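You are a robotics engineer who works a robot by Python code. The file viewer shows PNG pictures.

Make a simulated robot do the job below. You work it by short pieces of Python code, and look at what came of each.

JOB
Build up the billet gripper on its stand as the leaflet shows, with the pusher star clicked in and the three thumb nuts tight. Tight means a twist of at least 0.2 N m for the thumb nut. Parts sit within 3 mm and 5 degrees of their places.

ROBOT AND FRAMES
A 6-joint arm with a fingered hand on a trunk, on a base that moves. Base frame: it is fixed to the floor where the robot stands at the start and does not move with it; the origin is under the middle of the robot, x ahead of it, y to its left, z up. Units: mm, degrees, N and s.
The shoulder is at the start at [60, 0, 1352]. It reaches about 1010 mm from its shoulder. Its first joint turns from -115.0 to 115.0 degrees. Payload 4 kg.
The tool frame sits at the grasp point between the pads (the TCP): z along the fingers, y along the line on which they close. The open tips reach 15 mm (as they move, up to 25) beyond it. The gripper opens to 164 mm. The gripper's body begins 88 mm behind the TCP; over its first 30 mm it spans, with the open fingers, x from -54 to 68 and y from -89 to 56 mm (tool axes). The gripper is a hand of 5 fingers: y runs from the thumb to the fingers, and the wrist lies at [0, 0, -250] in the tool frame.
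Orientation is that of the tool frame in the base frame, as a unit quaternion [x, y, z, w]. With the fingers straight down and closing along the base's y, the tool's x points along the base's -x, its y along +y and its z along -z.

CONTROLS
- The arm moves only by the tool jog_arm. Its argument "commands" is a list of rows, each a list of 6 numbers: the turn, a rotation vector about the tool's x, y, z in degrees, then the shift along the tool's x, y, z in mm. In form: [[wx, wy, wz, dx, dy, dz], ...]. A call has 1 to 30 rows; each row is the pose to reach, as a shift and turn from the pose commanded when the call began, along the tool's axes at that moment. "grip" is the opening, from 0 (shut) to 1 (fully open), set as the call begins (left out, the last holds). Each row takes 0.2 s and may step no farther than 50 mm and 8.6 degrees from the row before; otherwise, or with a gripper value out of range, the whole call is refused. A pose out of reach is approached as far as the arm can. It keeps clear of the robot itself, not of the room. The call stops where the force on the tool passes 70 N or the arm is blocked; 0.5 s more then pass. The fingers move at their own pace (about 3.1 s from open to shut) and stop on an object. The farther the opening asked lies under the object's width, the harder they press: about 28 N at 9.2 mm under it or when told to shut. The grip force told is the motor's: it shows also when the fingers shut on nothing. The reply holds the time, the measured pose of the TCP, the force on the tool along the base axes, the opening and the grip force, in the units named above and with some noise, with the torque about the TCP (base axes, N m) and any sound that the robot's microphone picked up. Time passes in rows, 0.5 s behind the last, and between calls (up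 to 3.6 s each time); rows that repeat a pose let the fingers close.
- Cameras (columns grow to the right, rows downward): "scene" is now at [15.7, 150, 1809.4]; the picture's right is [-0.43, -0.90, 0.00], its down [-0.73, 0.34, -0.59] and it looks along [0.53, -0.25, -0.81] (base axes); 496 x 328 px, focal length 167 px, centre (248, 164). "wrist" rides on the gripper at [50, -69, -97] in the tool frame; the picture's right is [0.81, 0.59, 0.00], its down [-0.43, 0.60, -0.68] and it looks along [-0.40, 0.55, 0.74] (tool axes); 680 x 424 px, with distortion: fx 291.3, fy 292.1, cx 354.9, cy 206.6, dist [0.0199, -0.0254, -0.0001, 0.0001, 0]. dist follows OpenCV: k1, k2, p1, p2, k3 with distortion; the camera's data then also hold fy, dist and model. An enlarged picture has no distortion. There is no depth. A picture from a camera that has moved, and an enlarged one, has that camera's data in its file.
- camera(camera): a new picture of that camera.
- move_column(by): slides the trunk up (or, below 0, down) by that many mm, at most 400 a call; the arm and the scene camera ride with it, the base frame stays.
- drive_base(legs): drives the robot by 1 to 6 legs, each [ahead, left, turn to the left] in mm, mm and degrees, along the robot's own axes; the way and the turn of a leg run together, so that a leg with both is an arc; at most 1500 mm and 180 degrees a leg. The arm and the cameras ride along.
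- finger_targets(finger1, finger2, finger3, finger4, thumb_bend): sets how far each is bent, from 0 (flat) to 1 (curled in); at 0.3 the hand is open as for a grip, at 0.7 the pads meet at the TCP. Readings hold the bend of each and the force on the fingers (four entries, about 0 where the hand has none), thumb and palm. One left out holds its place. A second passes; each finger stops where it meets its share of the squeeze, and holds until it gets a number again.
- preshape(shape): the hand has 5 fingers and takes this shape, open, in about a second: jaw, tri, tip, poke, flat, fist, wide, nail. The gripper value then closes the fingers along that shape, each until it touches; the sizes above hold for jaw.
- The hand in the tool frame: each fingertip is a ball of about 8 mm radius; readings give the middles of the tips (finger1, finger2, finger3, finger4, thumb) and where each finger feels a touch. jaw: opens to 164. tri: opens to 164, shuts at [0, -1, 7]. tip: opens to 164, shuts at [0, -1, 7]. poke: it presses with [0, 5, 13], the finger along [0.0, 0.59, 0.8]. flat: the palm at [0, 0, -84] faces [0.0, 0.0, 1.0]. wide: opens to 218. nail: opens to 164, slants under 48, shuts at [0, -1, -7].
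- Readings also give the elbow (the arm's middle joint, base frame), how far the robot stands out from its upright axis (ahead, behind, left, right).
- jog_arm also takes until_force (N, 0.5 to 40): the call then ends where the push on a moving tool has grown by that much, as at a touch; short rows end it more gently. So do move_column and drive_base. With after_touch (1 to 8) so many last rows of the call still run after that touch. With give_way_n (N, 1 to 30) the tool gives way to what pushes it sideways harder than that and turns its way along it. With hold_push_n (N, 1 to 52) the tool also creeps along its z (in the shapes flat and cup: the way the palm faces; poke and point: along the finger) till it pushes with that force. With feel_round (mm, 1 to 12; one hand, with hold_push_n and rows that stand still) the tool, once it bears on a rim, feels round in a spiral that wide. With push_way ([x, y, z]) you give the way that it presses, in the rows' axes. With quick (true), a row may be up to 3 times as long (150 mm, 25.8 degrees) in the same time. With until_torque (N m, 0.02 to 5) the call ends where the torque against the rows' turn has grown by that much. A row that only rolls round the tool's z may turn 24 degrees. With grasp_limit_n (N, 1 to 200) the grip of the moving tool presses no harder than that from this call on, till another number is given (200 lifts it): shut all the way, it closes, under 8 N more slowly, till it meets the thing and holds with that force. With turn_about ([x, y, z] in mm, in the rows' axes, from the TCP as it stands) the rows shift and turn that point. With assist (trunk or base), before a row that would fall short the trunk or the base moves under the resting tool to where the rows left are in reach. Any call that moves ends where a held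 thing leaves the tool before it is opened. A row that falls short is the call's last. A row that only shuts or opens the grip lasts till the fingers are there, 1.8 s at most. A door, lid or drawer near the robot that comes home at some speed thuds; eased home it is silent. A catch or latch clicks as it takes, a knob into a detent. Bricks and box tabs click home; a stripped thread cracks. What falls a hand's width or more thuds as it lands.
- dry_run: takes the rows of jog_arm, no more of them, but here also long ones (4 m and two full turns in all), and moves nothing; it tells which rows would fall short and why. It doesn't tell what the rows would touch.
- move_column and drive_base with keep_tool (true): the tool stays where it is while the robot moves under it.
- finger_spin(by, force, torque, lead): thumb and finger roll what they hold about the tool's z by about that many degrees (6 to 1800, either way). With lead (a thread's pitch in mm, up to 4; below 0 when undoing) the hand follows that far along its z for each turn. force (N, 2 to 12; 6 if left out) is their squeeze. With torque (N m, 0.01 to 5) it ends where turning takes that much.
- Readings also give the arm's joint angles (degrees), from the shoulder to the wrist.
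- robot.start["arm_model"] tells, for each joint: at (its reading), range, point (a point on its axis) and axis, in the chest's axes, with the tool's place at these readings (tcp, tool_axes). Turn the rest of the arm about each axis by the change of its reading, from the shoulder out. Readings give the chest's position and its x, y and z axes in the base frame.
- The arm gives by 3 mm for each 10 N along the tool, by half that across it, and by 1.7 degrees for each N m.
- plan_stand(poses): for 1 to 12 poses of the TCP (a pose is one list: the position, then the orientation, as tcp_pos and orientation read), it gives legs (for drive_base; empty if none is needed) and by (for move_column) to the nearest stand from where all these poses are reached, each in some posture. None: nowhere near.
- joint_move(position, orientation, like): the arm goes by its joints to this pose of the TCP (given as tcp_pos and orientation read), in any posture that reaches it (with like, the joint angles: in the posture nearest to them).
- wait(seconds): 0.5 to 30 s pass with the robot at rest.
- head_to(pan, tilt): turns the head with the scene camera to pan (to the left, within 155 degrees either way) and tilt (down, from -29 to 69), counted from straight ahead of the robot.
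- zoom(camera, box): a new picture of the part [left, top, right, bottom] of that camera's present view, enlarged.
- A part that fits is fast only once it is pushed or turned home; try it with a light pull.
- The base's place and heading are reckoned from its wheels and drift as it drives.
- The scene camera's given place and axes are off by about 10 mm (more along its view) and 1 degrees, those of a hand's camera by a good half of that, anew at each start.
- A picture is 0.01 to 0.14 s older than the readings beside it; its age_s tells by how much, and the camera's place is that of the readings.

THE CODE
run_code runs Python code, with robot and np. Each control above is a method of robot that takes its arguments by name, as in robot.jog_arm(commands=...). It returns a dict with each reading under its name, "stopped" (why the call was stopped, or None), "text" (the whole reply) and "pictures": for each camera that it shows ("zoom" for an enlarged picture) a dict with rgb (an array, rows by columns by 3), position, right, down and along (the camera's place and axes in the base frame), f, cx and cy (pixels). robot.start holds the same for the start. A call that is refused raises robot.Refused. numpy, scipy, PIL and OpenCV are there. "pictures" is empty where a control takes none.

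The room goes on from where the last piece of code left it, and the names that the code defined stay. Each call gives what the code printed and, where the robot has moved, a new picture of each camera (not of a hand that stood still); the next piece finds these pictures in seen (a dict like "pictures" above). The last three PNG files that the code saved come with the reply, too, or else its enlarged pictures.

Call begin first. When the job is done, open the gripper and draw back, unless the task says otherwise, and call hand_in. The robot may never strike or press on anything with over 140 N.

Request:
begin()

```text
The code runs in /workdir/runs/start0.
clock: 0.0
tcp_pos: [373.4, -320.2, 1185.0]
orientation: [0.0, 1.0, 0.0, 0.0]
force: [-0.2, 0.4, 0.1]
ft_torque: [-0.01, -0.02, -0.02]
grip_width: 164.2
finger_force: 0.0
shape: jaw
bend: [0.3, 0.3, 0.3, 0.3, 0.3]
finger forces: [0.0, 0.1, 0.1, 0.0, 0.0, 0.0]
fingertips: [[84.8, -27.9, 7.3], [53.8, 72.9, 6.9], [-52.9, 72.9, 7.8], [-84.6, -28.2, 7.1], [0.2, -89.6, 7.6]]
joint angles: [45.7, 14.4, 0.0, 118.5, 0.0, 47.1, -135.7]
elbow: [147.8, -92.3, 1684.6]
trunk travel left (down, up): [-880.0, 110.0]
robot x, y, heading: [6.0, 2.6, 0.0]
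stands out: [470.0, 308.0, 308.0, 420.0]
chest position: [1.8, 0.8, 1350.6]
chest axes: [[1.0, 0.0, -0.0007], [0.0, 1.0, 0.0002], [0.0007, -0.0002, 1.0]]
head pan, tilt: [-25.3, 53.8]
at 0 s; pictures: scene, wrist
```

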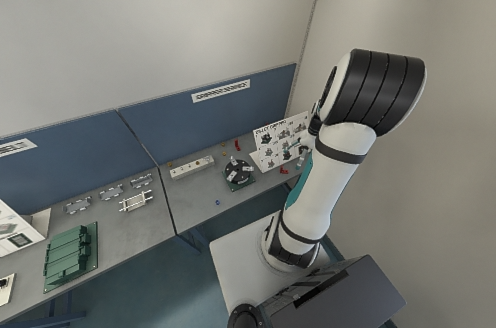

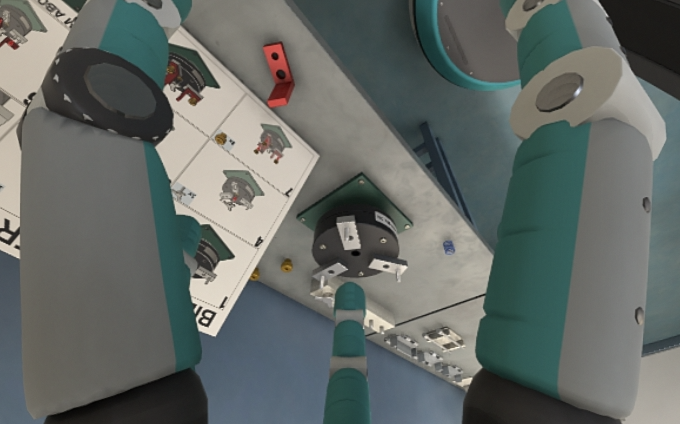

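```python
import json
print({k:v for k,v in robot.start.items() if k not in('pictures','text')})
from PIL import Image
def save(p,name,s=1):
    im=Image.fromarray(p['rgb'] if isinstance(p,dict) else p)
    if s!=1: im=im.resize((int(im.width*s),int(im.height*s)),Image.LANCZOS)
    im.save(name)
r=robot.zoom(camera='scene',box=[160,100,320,215]); print(r['text']); save(r['pictures']['zoom'],'a.png')
print({k:v for k,v in r['pictures']['zoom'].items() if k!='rgb'})
r=robot.zoom(camera='scene',box=[245,105,320,180]); save(r['pictures']['zoom'],'b.png')
```

```text
{'stopped': None, 'clock': 0.0, 'tcp_pos': [373.4, -320.2, 1185.0], 'orientation': [0.0, 1.0, 0.0, 0.0], 'force': [-0.2, 0.4, 0.1], 'ft_torque': [-0.01, -0.02, -0.02], 'grip_width': 164.2, 'finger_force': 0.0, 'shape': 'jaw', 'bend': [0.3, 0.3, 0.3, 0.3, 0.3], 'finger forces': [0.0, 0.1, 0.1, 0.0, 0.0, 0.0], 'fingertips': [[84.8, -27.9, 7.3], [53.8, 72.9, 6.9], [-52.9, 72.9, 7.8], [-84.6, -28.2, 7.1], [0.2, -89.6, 7.6]], 'joint angles': [45.7, 14.4, 0.0, 118.5, 0.0, 47.1, -135.7], 'elbow': [147.8, -92.3, 1684.6], 'trunk travel left (down, up)': [-880.0, 110.0], 'robot x, y, heading': [6.0, 2.6, 0.0], 'stands out': [470.0, 308.0, 308.0, 420.0], 'chest position': [1.8, 0.8, 1350.6], 'chest axes': [[1.0, 0.0, -0.0007], [0.0, 1.0, 0.0002], [0.0007, -0.0002, 1.0]], 'head pan, tilt': [-25.3, 53.8], 'arm_model': {'at': [45.73, 14.39, 0.0, 118.47, -0.01, 47.14, -135.72], 'range': [[-112.0, 112.0], [-18.0, 155.0], [0.0, 0.0], [2.0, 147.0], [-164.0, 164.0], [-81.0, 81.0], [-172.0, 172.0]], 'point': [[59.1, 0.3, -99.6], [59.0, 0.3, 0.4], [77.3, -18.5, 102.9], [146.3, -89.4, 332.5], [231.1, -176.3, 273.1], [371.9, -320.6, 86.3], [371.9, -320.6, 16.3]], 'axis': [[0.0007, -0.0002, -1.0], [0.716, 0.6981, 0.0003], [0.0, 0.0, 0.0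], [0.716, 0.6981, 0.0003], [0.5122, -0.525, -0.6797], [0.7159, 0.6982, 0.0002], [0.0006, -0.0003, -1.0]], 'slides': [False, False, False, False, False, False, False], 'tcp': [372.0, -320.7, -163.7], 'tool_axes': [[-1.0, 0.0, -0.0006], [0.0, 1.0, -0.0003], [0.0006, -0.0003, -1.0]]}}
2.85 times; it has an f, cx and cy of its own
{'position': array([  15.7,  150. , 1809.4]), 'right': array([-4.267e-01, -9.044e-01,  1.000e-04]), 'down': array([-0.7305,  0.3446, -0.5896]), 'along': array([ 0.5332, -0.2516, -0.8077]), 'f': 476.2, 'cx': 270.8, 'cy': 182.5, 'age_s': 0.04}
at 0 s; pictures: a.png, b.png
```

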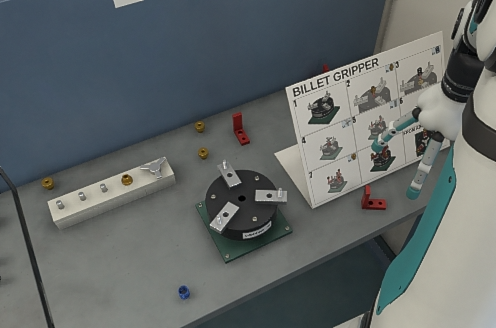

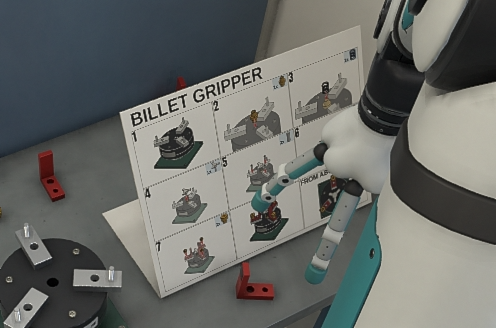

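```python
import cv2
from scipy.spatial.transform import Rotation as Rot
np.set_printoptions(precision=2,suppress=True)
def ray(p,u,v):
    if p.get('dist') is not None and np.any(p.get('dist')):
        K=np.array([[p['f'],0,p['cx']],[0,p.get('fy',p['f']),p['cy']],[0,0,1.]])
        x,y=cv2.undistortPoints(np.array([[[u,v]]],float),K,np.array(p['dist'],float))[0,0]
    else:
        x=(u-p['cx'])/p['f']; y=(v-p['cy'])/p.get('fy',p['f'])
    d=np.array(p['along'])+x*np.array(p['right'])+y*np.array(p['down'])
    return np.array(p['position'],float),d/np.linalg.norm(d)
def tri(*rays):
    A=np.zeros((3,3));b=np.zeros(3)
    for o,d in rays:
        M=np.eye(3)-np.outer(d,d);A+=M;b+=M@o
    x=np.linalg.solve(A,b)
    return x,[round(float(np.linalg.norm((np.eye(3)-np.outer(d,d))@(x-o))),1) for o,d in rays]
def onz(p,u,v,z):
    o,d=ray(p,u,v); return o+d*(z-o[2])/d[2]
def proj(p,X):
    X=np.array(X,float)-np.array(p['position'])
    x=X@np.array(p['right']);y=X@np.array(p['down']);z=X@np.array(p['along'])
    x/=z;y/=z
    if p.get('dist') is not None:
        k=p['dist'];r2=x*x+y*y;s=1+k[0]*r2+k[1]*r2*r2
        x,y=x*s+2*k[2]*x*y+k[3]*(r2+2*x*x),y*s+k[2]*(r2+2*y*y)+2*k[3]*x*y
    return np.array([p['cx']+p['f']*x,p['cy']+p.get('fy',p['f'])*y])
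W0=robot.start['pictures']['wrist'];S0=robot.start['pictures']['scene']
print({k:v for k,v in W0.items() if k!='rgb'})
Z=robot.zoom(camera='scene',box=[160,100,320,215])['pictures']['zoom']
for n,a,b in [('centre',(241,198),(355,252)),('blue',(184,292),(449,247)),('redR',(375,204),(278,65)),('nut1',(203,153),(287,265)),('nut2',(199,127),(254,274)),('leafcorner',(313,208),(319,154)),('leaftop',(286,87),(215,336))]:
    print(n,tri(ray(Z,*a),ray(W0,*b)))
r=robot.zoom(camera='wrist',box=[150,100,330,340]); save(r['pictures']['zoom'],'a.png')
r=robot.zoom(camera='wrist',box=[270,160,470,320]); save(r['pictures']['zoom'],'b.png')
```

```text
{'position': array([ 323.5, -391.1, 1282.6]), 'right': array([-0.81,  0.59,  0.  ]), 'down': array([0.43, 0.59, 0.68]), 'along': array([ 0.4 ,  0.55, -0.74]), 'f': 291.3, 'cx': 354.9, 'cy': 206.6, 'fy': 292.1, 'dist': array([ 0.02, -0.03, -0.  ,  0.  ,  0.  ]), 'model': 'radial', 'age_s': 0.023}
centre (array([576.78, -42.67, 941.35]), [1.5, 1.5])
blue (array([454.03, 142.11, 867.72]), [3.6, 3.6])
redR (array([ 484.27, -347.87,  852.26]), [1.7, 1.7])
nut1 (array([790.26, -24.6 , 869.94]), [3.2, 3.2])
nut2 (array([880.07, -46.47, 870.14]), [2.5, 2.5])
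leafcorner (array([ 533.68, -206.26,  854.77]), [0.9, 0.9])
leaftop (array([ 678.47, -197.86, 1123.58]), [0.2, 0.2])
at 0 s; pictures: a.png, b.png
```

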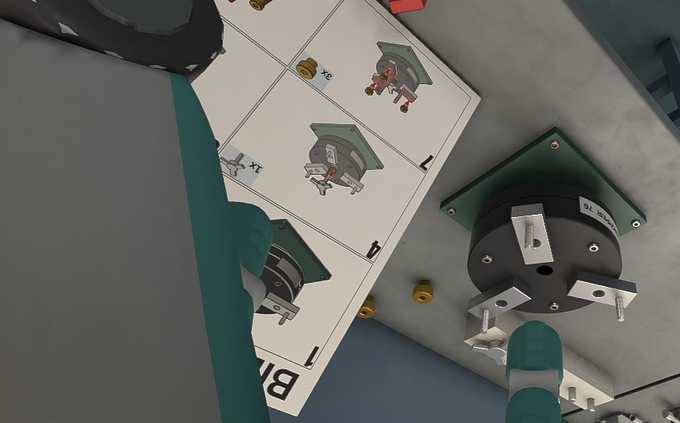

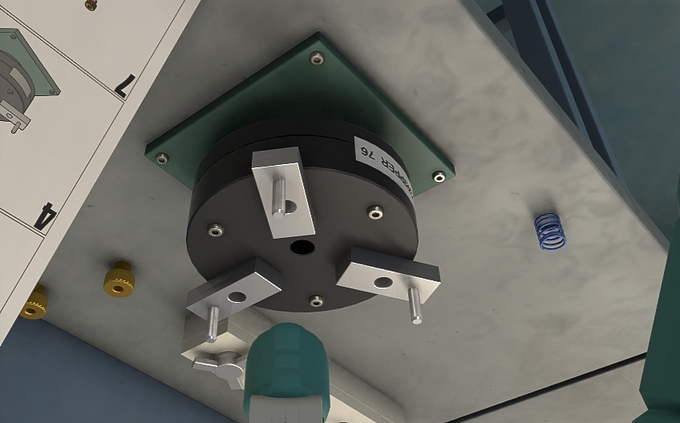

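```python
R0=Rot.from_quat([0,1,0,0])
def Rdown(yaw): return Rot.from_euler('z',yaw,degrees=True)*R0
ST={'last':robot.start}
def upd(r):
    if 'tcp_pos' in r: ST['last']=r
    return r
def cur():
    r=ST['last']; return np.array(r['tcp_pos'],float),Rot.from_quat(r['orientation'])
def brief(r):
    p=np.array(r['tcp_pos']);R=Rot.from_quat(r['orientation'])
    e=(R*R0.inv()).as_euler('zyx',degrees=True)
    print('t',r['clock'],'pos',p,'ypr',e,'F',r['force'],'T',r['ft_torque'],'w',r['grip_width'],'ff',r['finger_force'],'stop',r['stopped'])
    for k in r:
        if 'sound' in k or 'heard' in k: print('  SOUND',k,r[k])
def rows_to(p,R,step=40,astep=7,p0=None,Rs=None):
    if p0 is None: p0,Rs=cur()
    d=Rs.inv().apply(np.array(p,float)-p0); w=(Rs.inv()*R).as_rotvec(degrees=True)
    n=int(max(1,np.ceil(np.linalg.norm(d)/step),np.ceil(np.linalg.norm(w)/astep)))
    return [list(map(float,np.r_[w*i/n,d*i/n])) for i in range(1,n+1)]
def goto(p,R=None,step=40,astep=7,quiet=False,**kw):
    if R is None: R=cur()[1]
    while True:
        rows=rows_to(p,R,step,astep)
        r=upd(robot.jog_arm(commands=rows[:30],**kw))
        if len(rows)<=30 or r['stopped']: break
    if not quiet or r['stopped']: brief(r)
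    return r
def dry(p,R):
    print(robot.dry_run(commands=rows_to(p,R,100,20)[:30])['text'])
dry([330,-320,1200],Rdown(-54))
dry([330,-320,1200],Rdown(126))
print(robot.plan_stand(poses=[[577,-43,950,*Rdown(0).as_quat()],[880,-46,870,*Rdown(0).as_quat()],[484,-348,870,*Rdown(0).as_quat()],[454,142,870,*Rdown(0).as_quat()]])['text'])
```

```text
every row is in reach
fingertips at the last pose, as now bent (base frame): [[257.0, -268.0, 1195.0], [357.0, -235.0, 1195.0], [420.0, -321.0, 1195.0], [357.0, -406.0, 1195.0], [257.0, -374.0, 1195.0]]
would fall short: row 3, 4, 5, 6, 7 (row 3: joint 6 at its end (1 is at the shoulder); short by 7.0 mm and 18.0 degrees; another posture of the arm reaches the last pose; with assist the robot looks for a place from which the rows are in reach)
fingertips at the last pose, as now bent (base frame): [[402.0, -373.0, 1195.0], [302.0, -407.0, 1195.0], [239.0, -321.0, 1195.0], [302.0, -236.0, 1195.0], [402.0, -268.0, 1195.0]]
legs: [[225.0, -75.0, 0.0]]
by: -100.0
at 0 s; pictures: scene, wrist
```

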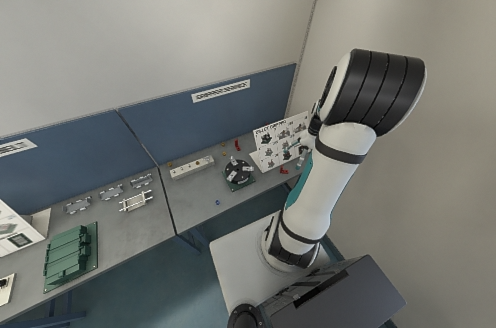

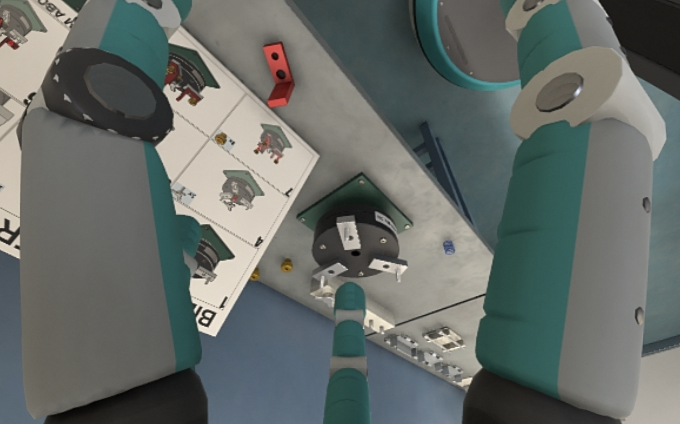

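```python
r=goto([400,-370,1170],Rdown(-54))
print(r['text'])
```

```text
t 2.7 pos [ 398.9 -370.6 1172.2] ypr [-53.85   0.1   -0.2 ] F [-0.2, 0.6, 0.8] T [-0.02, -0.02, -0.01] w 164.2 ff 0.0 stop None
clock: 2.7
tcp_pos: [398.9, -370.6, 1172.2]
orientation: [0.453, 0.892, -0.002, 0.0]
force: [-0.2, 0.6, 0.8]
ft_torque: [-0.02, -0.02, -0.01]
grip_width: 164.2
finger_force: 0.0
shape: jaw
bend: [0.3, 0.3, 0.3, 0.3, 0.3]
finger forces: [0.0, 0.0, 0.0, 0.0, 0.1, 0.0]
fingertips: [[84.8, -27.9, 7.3], [53.8, 72.9, 6.9], [-52.9, 72.9, 7.8], [-84.6, -28.2, 7.1], [0.2, -89.6, 7.6]]
joint angles: [47.5, 22.7, 0.0, 108.9, -0.2, 48.3, -83.5]
elbow: [177.5, -127.5, 1660.2]
joints allow a turn about the tool's z of: [250.0, -90.0]
trunk travel left (down, up): [-880.0, 110.0]
robot x, y, heading: [6.0, 2.6, 0.0]
stands out: [498.0, 308.0, 308.0, 467.0]
chest position: [2.0, 0.4, 1350.6]
chest axes: [[1.0, 0.0, -0.0009], [0.0, 1.0, 0.0005], [0.0009, -0.0005, 1.0]]
head pan, tilt: [-25.3, 53.8]
at 3 s; pictures: scene, wrist
```

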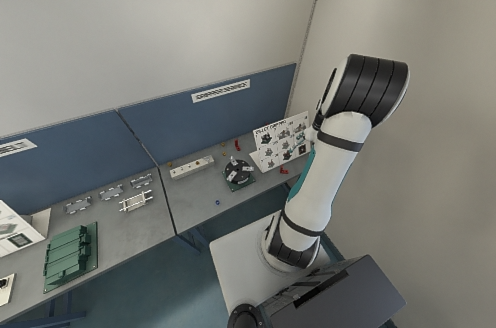

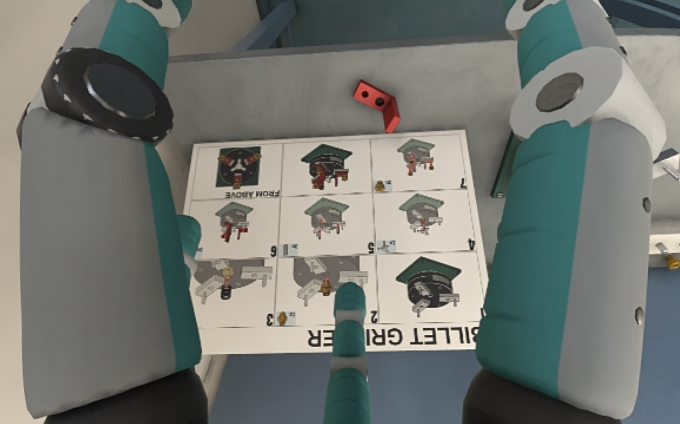

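```python
r=upd(robot.preshape(shape='wide'))
def zoom(cam,box,name=None,rot=False,s=1):
    p=robot.zoom(camera=cam,box=[float(b) for b in box])['pictures']['zoom']
    if name: save(p['rgb'][::-1,::-1] if rot else p['rgb'],name,s)
    return p
zoom('wrist',[365,245,495,330],'a.png',True,1.5)
zoom('wrist',[265,250,385,330],'b.png',True,1.5)
zoom('wrist',[175,250,295,330],'c.png',True,1.5)
```

```text
at 4 s; pictures: scene, wrist, a.png, b.png, c.png
```

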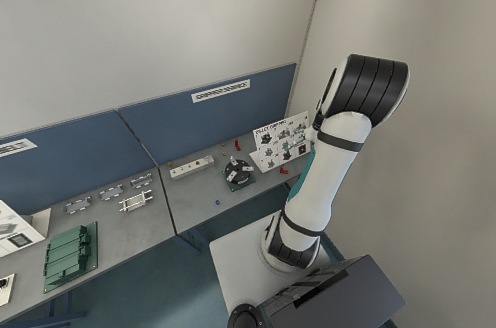

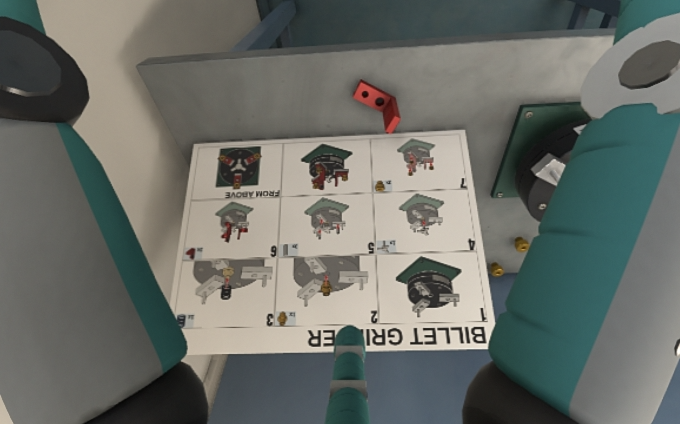

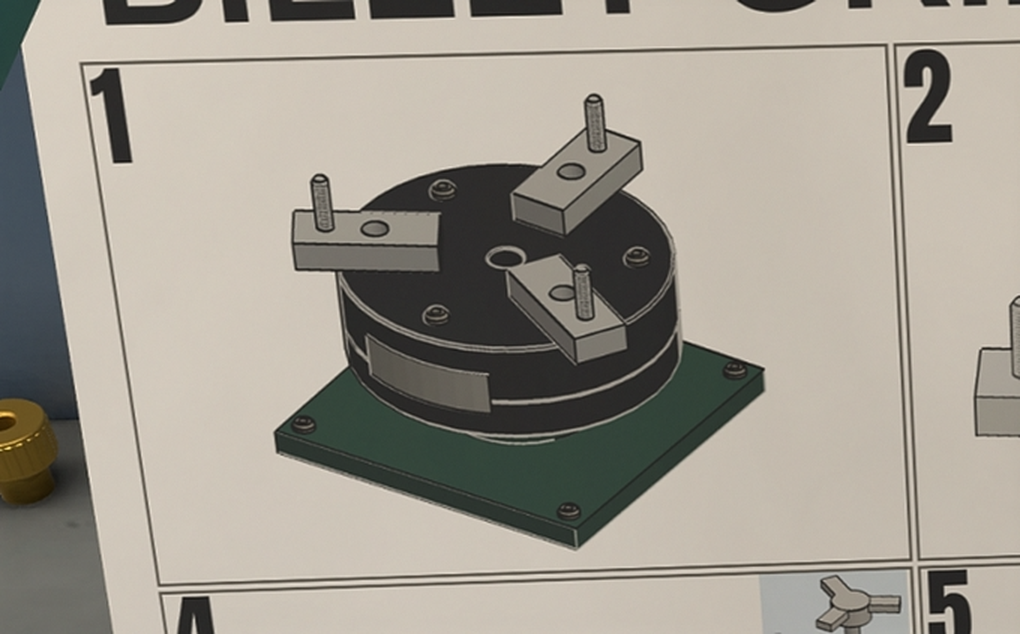

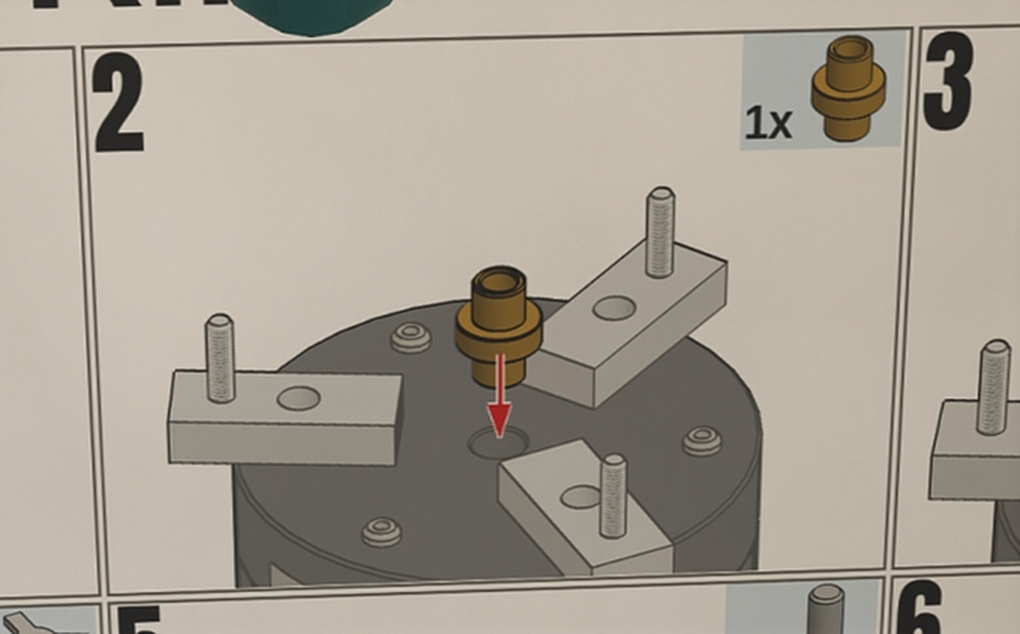

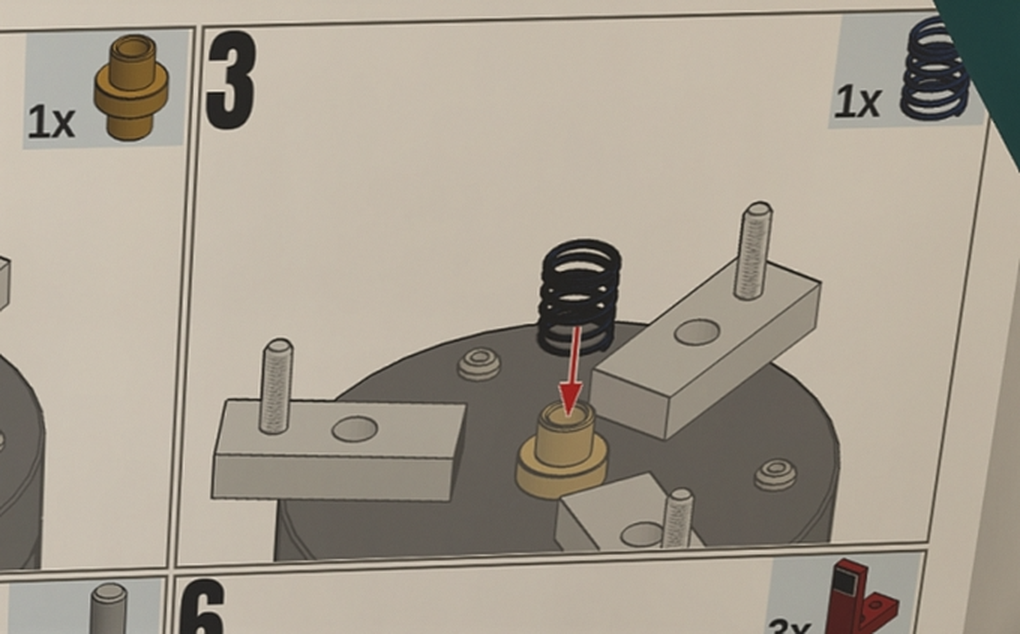

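```python
zoom('wrist',[368,188,481,258],'a.png',True,1.5)
zoom('wrist',[272,190,385,260],'b.png',True,1.5)
zoom('wrist',[177,193,290,263],'c.png',True,1.5)
```

```text
at 4 s; pictures: a.png, b.png, c.png
```

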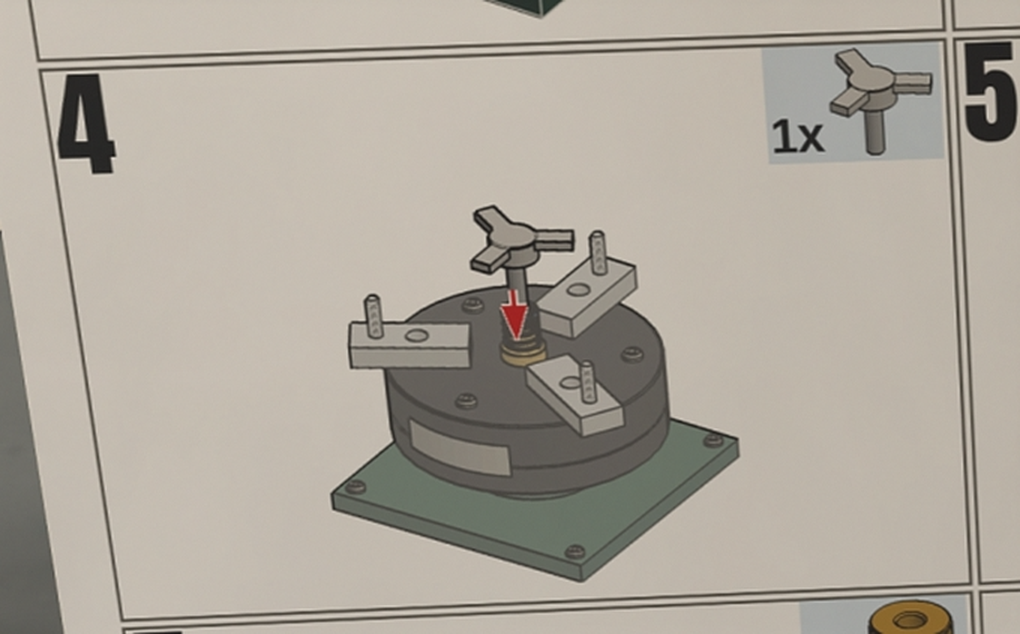

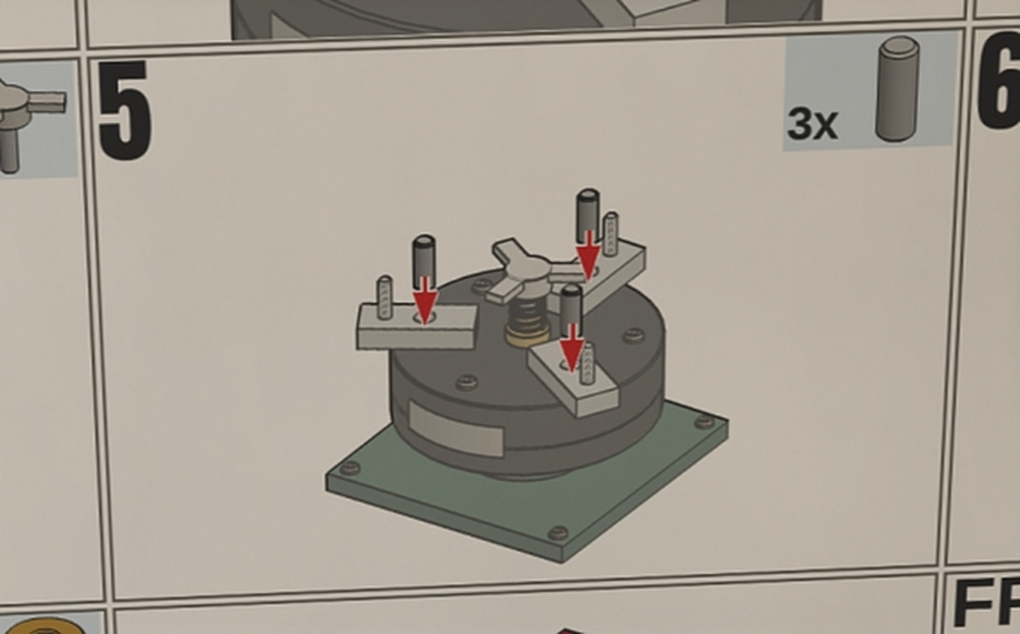

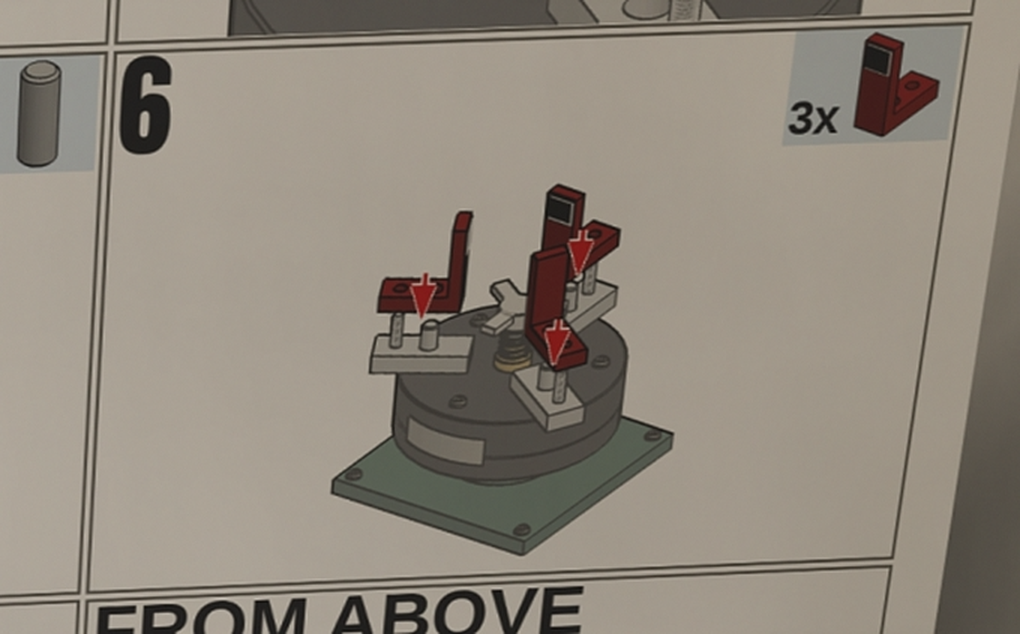

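```python
zoom('wrist',[362,130,475,200],'a.png',True,1.5)
zoom('wrist',[272,133,385,203],'b.png',True,1.5)
zoom('wrist',[180,135,293,205],'c.png',True,1.5)
```

```text
at 4 s; pictures: a.png, b.png, c.png
```

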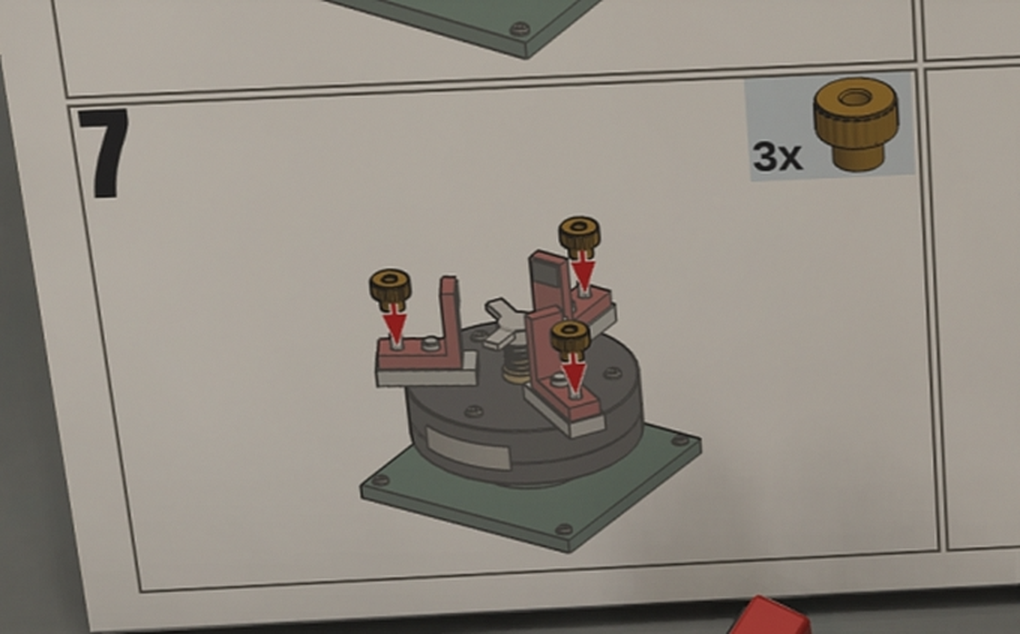

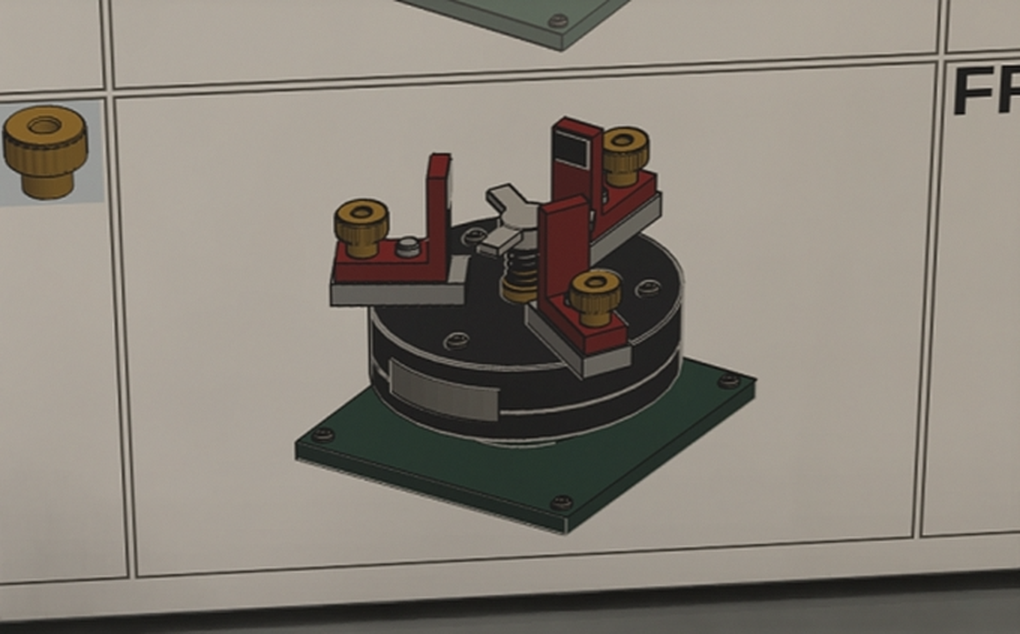

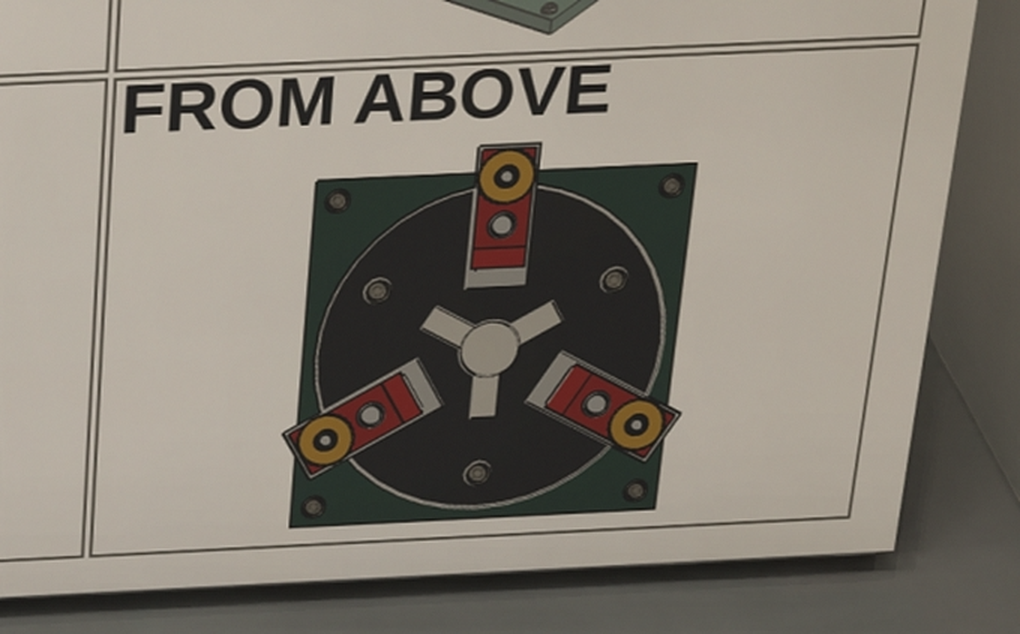

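```python
zoom('scene',[162,145,222,185],'a.png',False,2)
zoom('scene',[205,125,295,185],'b.png',False,2)
zoom('scene',[180,170,330,290],'c.png',False,2)
```

```text
at 4 s; pictures: a.png, b.png, c.png
```

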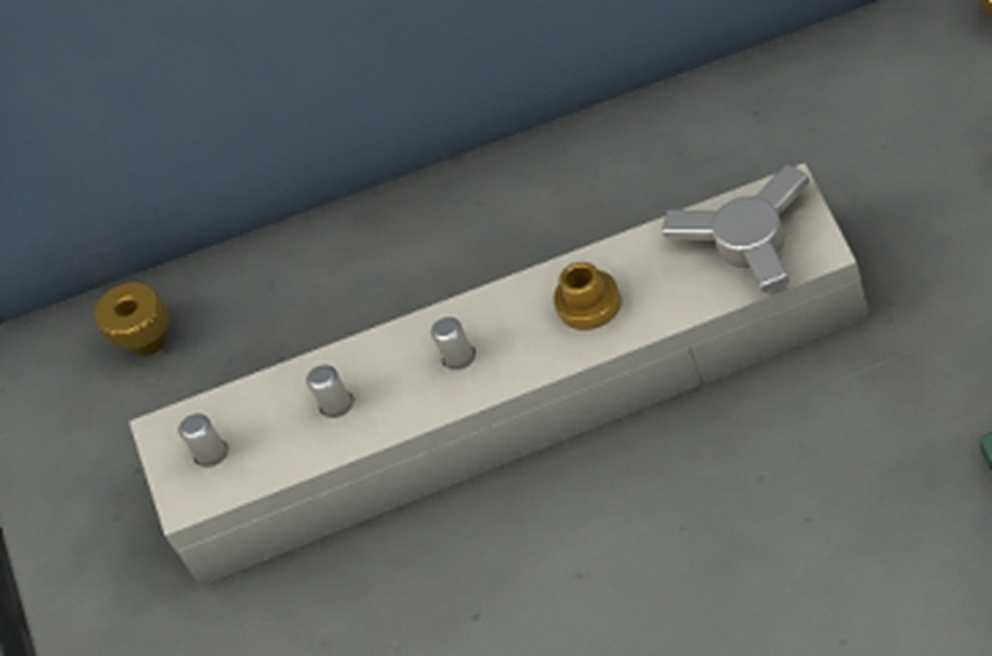

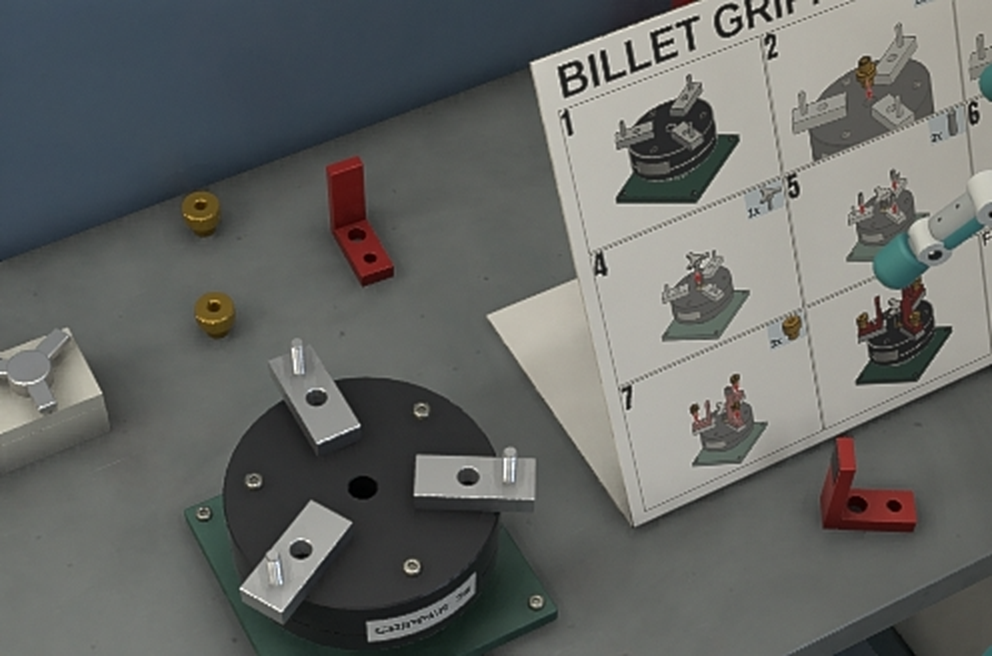

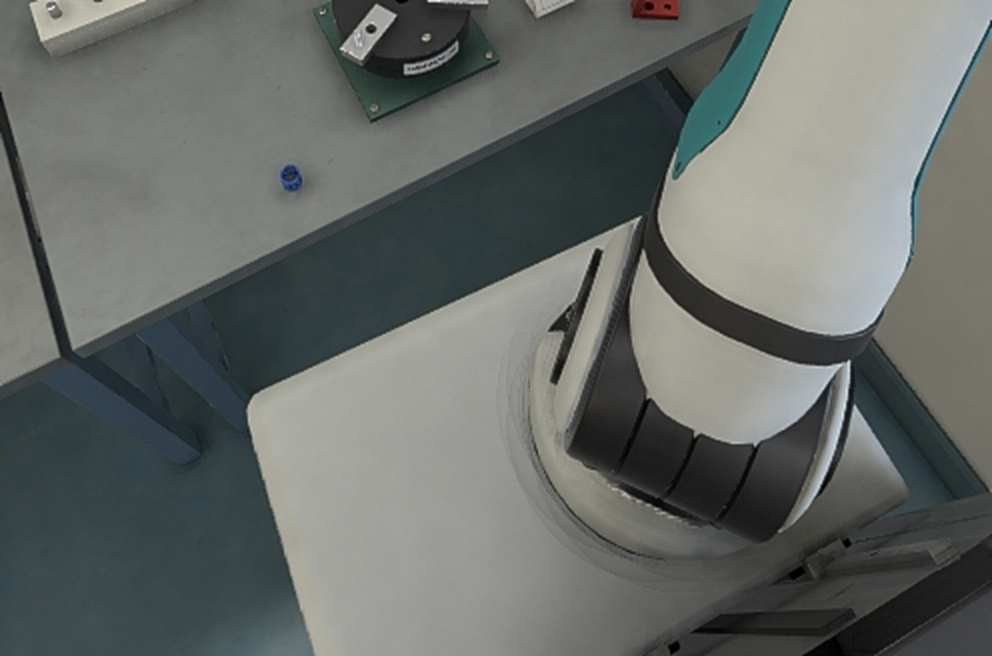

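```python
Z=zoom('scene',[160,100,320,215])
for n,a,z in [('nut3',(47,181),875),('dowel1',(60,203),905),('dowel2',(82,195),905),('dowel3',(103,186),905),('bush',(127,177),905),('star',(156,166),905),('red2',(243,141),865),('red3top',(326,66),925),('edgeL',(180,327),855),('edgeR',(420,211),855),('backL',(30,184),855),('backR',(280,95),855),('leafback',(274,153),855),('plate',(226,263),865)]:
    print(n,onz(Z,*a,z))
Z2=zoom('scene',[180,170,330,290])
for n,a,z in [('trunkFL',(124,200),1200),('trunkFR',(320,108),1200),('leg',(95,230),0),('benchcorner',(38,178),855)]:
    print(n,onz(Z2,*a,z))
W=seen['wrist']
for n,a,z in [('benchcornerR',(137,66),855),('leafBR',(194,143),855),('leafBL',(465,130),855),('leafTR',(175,354),1123),('leafTL',(495,348),1123)]:
    print(n,onz(W,*a,z))
```

```text
nut3 [869.38 349.59 875.  ]
dowel1 [765.69 327.32 905.  ]
dowel2 [766.53 277.19 905.  ]
dowel3 [771.24 227.26 905.  ]
bush [773.05 169.52 905.  ]
star [775.67  97.44 905.  ]
red2 [ 792.25 -135.99  865.  ]
red3top [ 898.84 -437.71  925.  ]
edgeL [395.97 174.31 855.  ]
edgeR [ 418.68 -432.56  855.  ]
backL [896.18 393.56 855.  ]
backR [ 915.37 -303.81  855.  ]
leafback [ 728.19 -195.56  855.  ]
plate [484.11  37.04 865.  ]
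trunkFL [ 175.64  216.72 1200.  ]
trunkFR [ 172.57  -63.2  1200.  ]
leg [440.02 470.96   0.  ]
benchcorner [376.94 396.24 855.  ]
benchcornerR [ 440.03 -664.65  855.  ]
leafBR [ 556.68 -630.49  855.  ]
leafBL [ 531.74 -202.36  855.  ]
leafTR [ 700.74 -598.28 1123.  ]
leafTL [ 676.29 -202.33 1123.  ]
at 4 s; pictures: 027_zoom.png, 028_zoom.png
```

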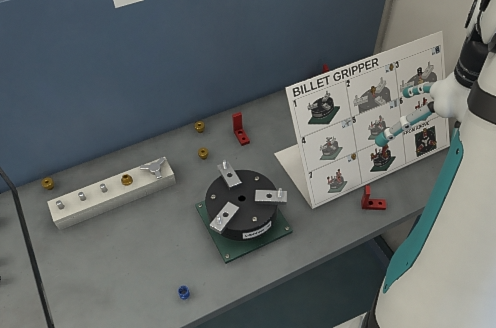

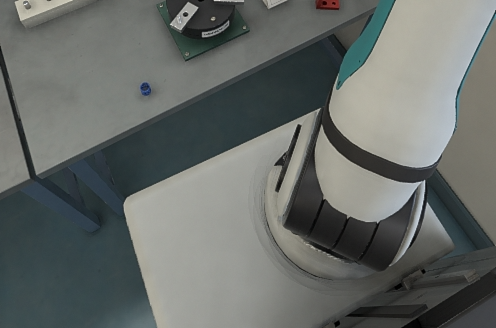

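```python
r=goto([420,-300,1200],Rdown(-54))
r=goto([480,120,1150],Rdown(-54))
def hold(n=1,**kw):
    return upd(robot.jog_arm(commands=[[0,0,0,0,0,0]]*n,**kw))
for sh in ['tri','tip','nail']:
    r=upd(robot.preshape(shape=sh)); print(sh,r['grip_width'],r['fingertips'],r['bend'])
    for g in [0.5,0.3,0.2,0.1]:
        r=hold(3,grip=g); print('  ',g,r['grip_width'],r['fingertips'],r['bend'])
    p=robot.camera(camera='wrist')['pictures']['wrist']; save(p,sh+'.png')
print(r['text'])
```

```text
t 4.7 pos [ 418.6 -300.1 1197.7] ypr [-53.9    0.05   0.15] F [-0.2, 0.2, -1.4] T [-0.01, -0.01, 0.01] w 217.6 ff 0.0 stop None
t 7.9 pos [ 482.2  121.6 1151.9] ypr [-54.41  -0.05   0.1 ] F [0.2, 0.2, 0.0] T [0.01, -0.03, 0.03] w 217.6 ff 0.0 stop None
tri 163.9 [[111.3, -35.5, -10.6], [53.1, 73.5, 6.2], [-53.3, 73.9, 5.8], [-111.3, -36.2, -11.5], [-0.4, -91.0, 6.2]] [0.0, 0.29, 0.29, 0.0, 0.01]
   0.5 81.3 [[111.3, -35.5, -10.6], [28.8, 39.8, 5.2], [-27.4, 39.9, 6.4], [-111.3, -36.2, -11.5], [-0.2, -48.4, 7.1]] [0.0, 0.5, 0.5, 0.0, 0.5]
   0.3 49.7 [[110.1, -36.0, -8.0], [19.3, 26.2, 6.0], [-19.2, 26.1, 7.0], [-113.0, -37.4, -11.1], [0.5, -31.5, 6.6]] [0.0, 0.58, 0.58, 0.0, 0.58]
   0.2 33.0 [[109.0, -35.5, -6.2], [14.0, 20.4, 6.9], [-14.1, 20.1, 6.3], [-110.3, -36.0, -9.5], [-0.7, -24.1, 6.5]] [0.08, 0.62, 0.62, 0.0, 0.62]
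   0.1 17.3 [[113.2, -36.7, -11.4], [10.3, 13.2, 5.7], [-9.9, 13.4, 6.5], [-109.8, -34.9, -7.8], [0.2, -16.1, 6.1]] [0.0, 0.66, 0.66, 0.05, 0.66]
tip 154.7 [[113.2, -36.7, -11.4], [50.8, 70.6, 7.7], [-50.9, 71.1, 8.3], [-109.8, -35.9, -8.0], [0.1, -88.8, 6.6]] [0.0, 0.31, 0.31, 0.07, 0.32]
   0.5 82.2 [[109.6, -36.4, -7.8], [29.3, 39.7, 6.3], [-28.8, 39.5, 6.9], [-111.2, -34.8, -8.9], [-0.3, -49.1, 6.8]] [0.0, 0.5, 0.5, 0.0, 0.5]
   0.3 48.9 [[111.3, -36.7, -9.5], [19.1, 26.7, 5.8], [-19.5, 25.8, 6.1], [-111.1, -35.8, -9.4], [0.2, -32.2, 7.1]] [0.0, 0.58, 0.58, 0.0, 0.58]
   0.2 33.8 [[109.7, -35.9, -7.8], [13.9, 19.7, 5.3], [-14.0, 19.7, 6.8], [-111.1, -35.8, -9.4], [0.2, -25.1, 6.5]] [0.0, 0.62, 0.62, 0.0, 0.61]
   0.1 16.5 [[108.1, -35.4, -6.4], [8.4, 11.9, 7.2], [-8.4, 13.1, 6.0], [-112.8, -37.1, -11.5], [-0.6, -16.2, 5.8]] [0.09, 0.66, 0.67, 0.0, 0.66]
nail 155.5 [[108.1, -35.4, -6.4], [51.9, 72.6, 8.9], [-51.1, 70.5, 8.4], [-112.9, -37.1, -10.6], [-0.1, -88.5, 7.6]] [0.09, 0.31, 0.31, 0.0, 0.32]
   0.5 82.3 [[112.8, -36.4, -10.3], [28.6, 39.2, 5.6], [-29.8, 39.5, 6.6], [-110.9, -35.9, -8.9], [-0.3, -49.3, 7.1]] [0.0, 0.5, 0.5, 0.0, 0.5]
   0.3 49.3 [[112.4, -35.9, -11.5], [19.1, 26.4, -7.2], [-19.6, 26.1, -6.9], [-109.4, -34.7, -8.5], [0.2, -32.5, -7.1]] [0.0, 0.62, 0.62, 0.04, 0.52]
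   0.2 33.1 [[110.7, -35.9, -8.1], [13.6, 19.9, -7.6], [-13.6, 19.7, -7.8], [-111.6, -36.2, -8.8], [-0.1, -24.0, -7.6]] [0.0, 0.68, 0.68, 0.0, 0.56]
   0.1 16.8 [[111.7, -35.4, -11.6], [10.5, 13.4, -8.4], [-9.2, 12.4, -8.5], [-113.1, -37.2, -11.1], [0.1, -14.8, -8.3]] [0.0, 0.72, 0.72, 0.0, 0.6]
clock: 34.5
tcp_pos: [482.1, 121.4, 1151.9]
orientation: [0.458, 0.889, 0.002, 0.0]
force: [-1.0, -0.2, 0.4]
mean force: [-0.04, -0.07, 0.04]
ft_torque: [0.01, -0.01, -0.01]
grip_width: 16.8
finger_force: 0.0
shape: nail
bend: [0.0, 0.72, 0.72, 0.0, 0.6]
finger forces: [0.0, 0.0, 0.0, 0.0, 0.1, 0.1]
fingertips: [[111.7, -35.4, -11.6], [10.5, 13.4, -8.4], [-9.2, 12.4, -8.5], [-113.1, -37.2, -11.1], [0.1, -14.8, -8.3]]
joint angles: [-15.9, 16.6, 0.0, 121.7, 0.3, 41.5, -19.9]
elbow: [191.9, 37.4, 1676.6]
joints allow a turn about the tool's z of: [190.0, -150.0]
trunk travel left (down, up): [-880.0, 110.0]
robot x, y, heading: [6.0, 2.6, 0.0]
stands out: [553.0, 308.0, 308.0, 308.0]
chest position: [1.6, 1.8, 1351.5]
chest axes: [[1.0, 0.0, -0.0011], [0.0, 1.0, -0.0013], [0.0011, 0.0013, 1.0]]
head pan, tilt: [-25.3, 53.8]
at 35 s; pictures: scene, wrist, tri.png, tip.png, nail.png
```

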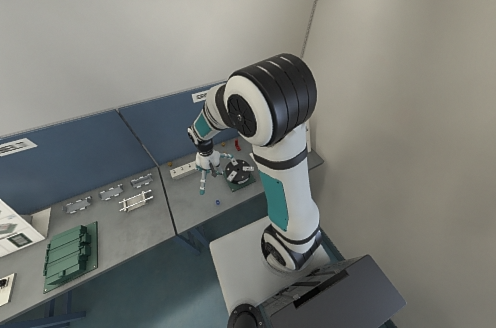

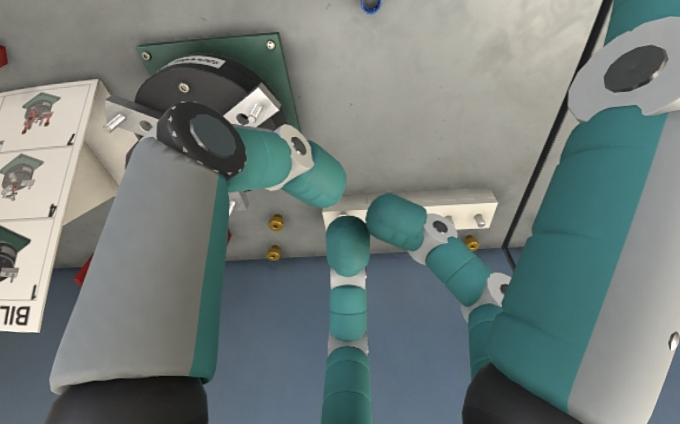

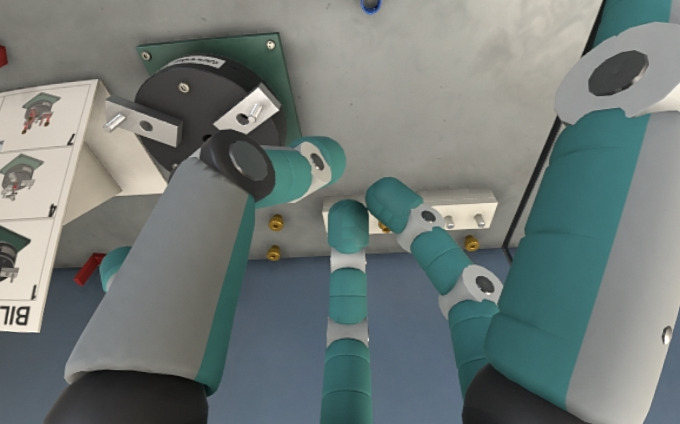

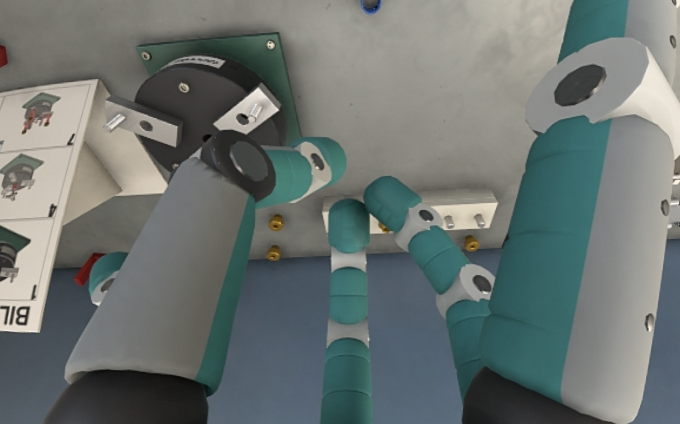

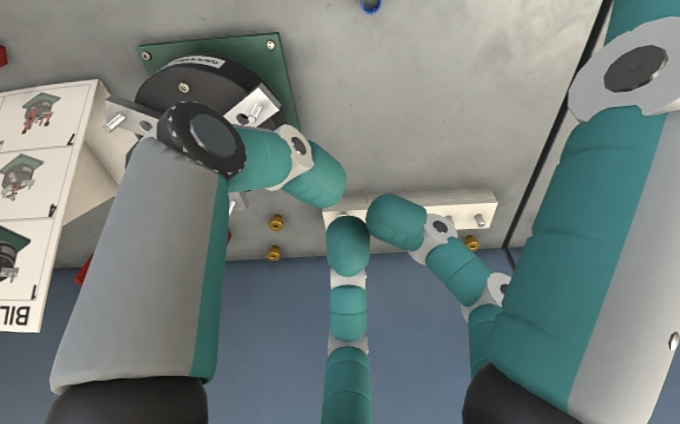

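```python
r=upd(robot.preshape(shape='wide'))
r=upd(robot.drive_base(legs=[[130,0,0]])); print(r['text'])
r=upd(robot.head_to(pan=-10,tilt=62))
r=goto([560,-43,1080],Rdown(0))
```

```text
clock: 37.5
tcp_pos: [611.2, 118.7, 1152.5]
orientation: [0.459, 0.888, 0.002, 0.0]
force: [-0.2, -0.1, 0.9]
ft_torque: [0.01, -0.01, 0.0]
grip_width: 216.9
finger_force: 0.1
shape: wide
bend: [0.02, 0.0, 0.05, 0.0, 0.0]
finger forces: [0.1, 0.0, 0.1, 0.1, 0.0, 0.0]
fingertips: [[111.1, -36.4, -10.7], [68.8, 95.9, -10.7], [-69.9, 94.0, -10.1], [-112.1, -36.7, -11.3], [0.1, -116.4, -13.2]]
joint angles: [-15.8, 16.5, 0.0, 121.8, 0.3, 41.5, -20.0]
elbow: [320.8, 36.0, 1676.8]
trunk travel left (down, up): [-880.0, 110.0]
robot x, y, heading: [129.2, 0.5, -0.1]
stands out: [609.0, 324.0, 308.0, 308.0]
chest position: [130.3, 1.3, 1350.2]
chest axes: [[1.0, -0.002, -0.0011], [0.002, 1.0, -0.0012], [0.0011, 0.0012, 1.0]]
head pan, tilt: [-25.3, 53.8]
t 40.8 pos [ 560.   -43.9 1078.7] ypr [0.   0.   0.34] F [-0.4, -0.3, 0.6] T [0.01, 0.01, 0.0] w 216.9 ff 0.1 stop None
at 41 s; pictures: scene, wrist
```

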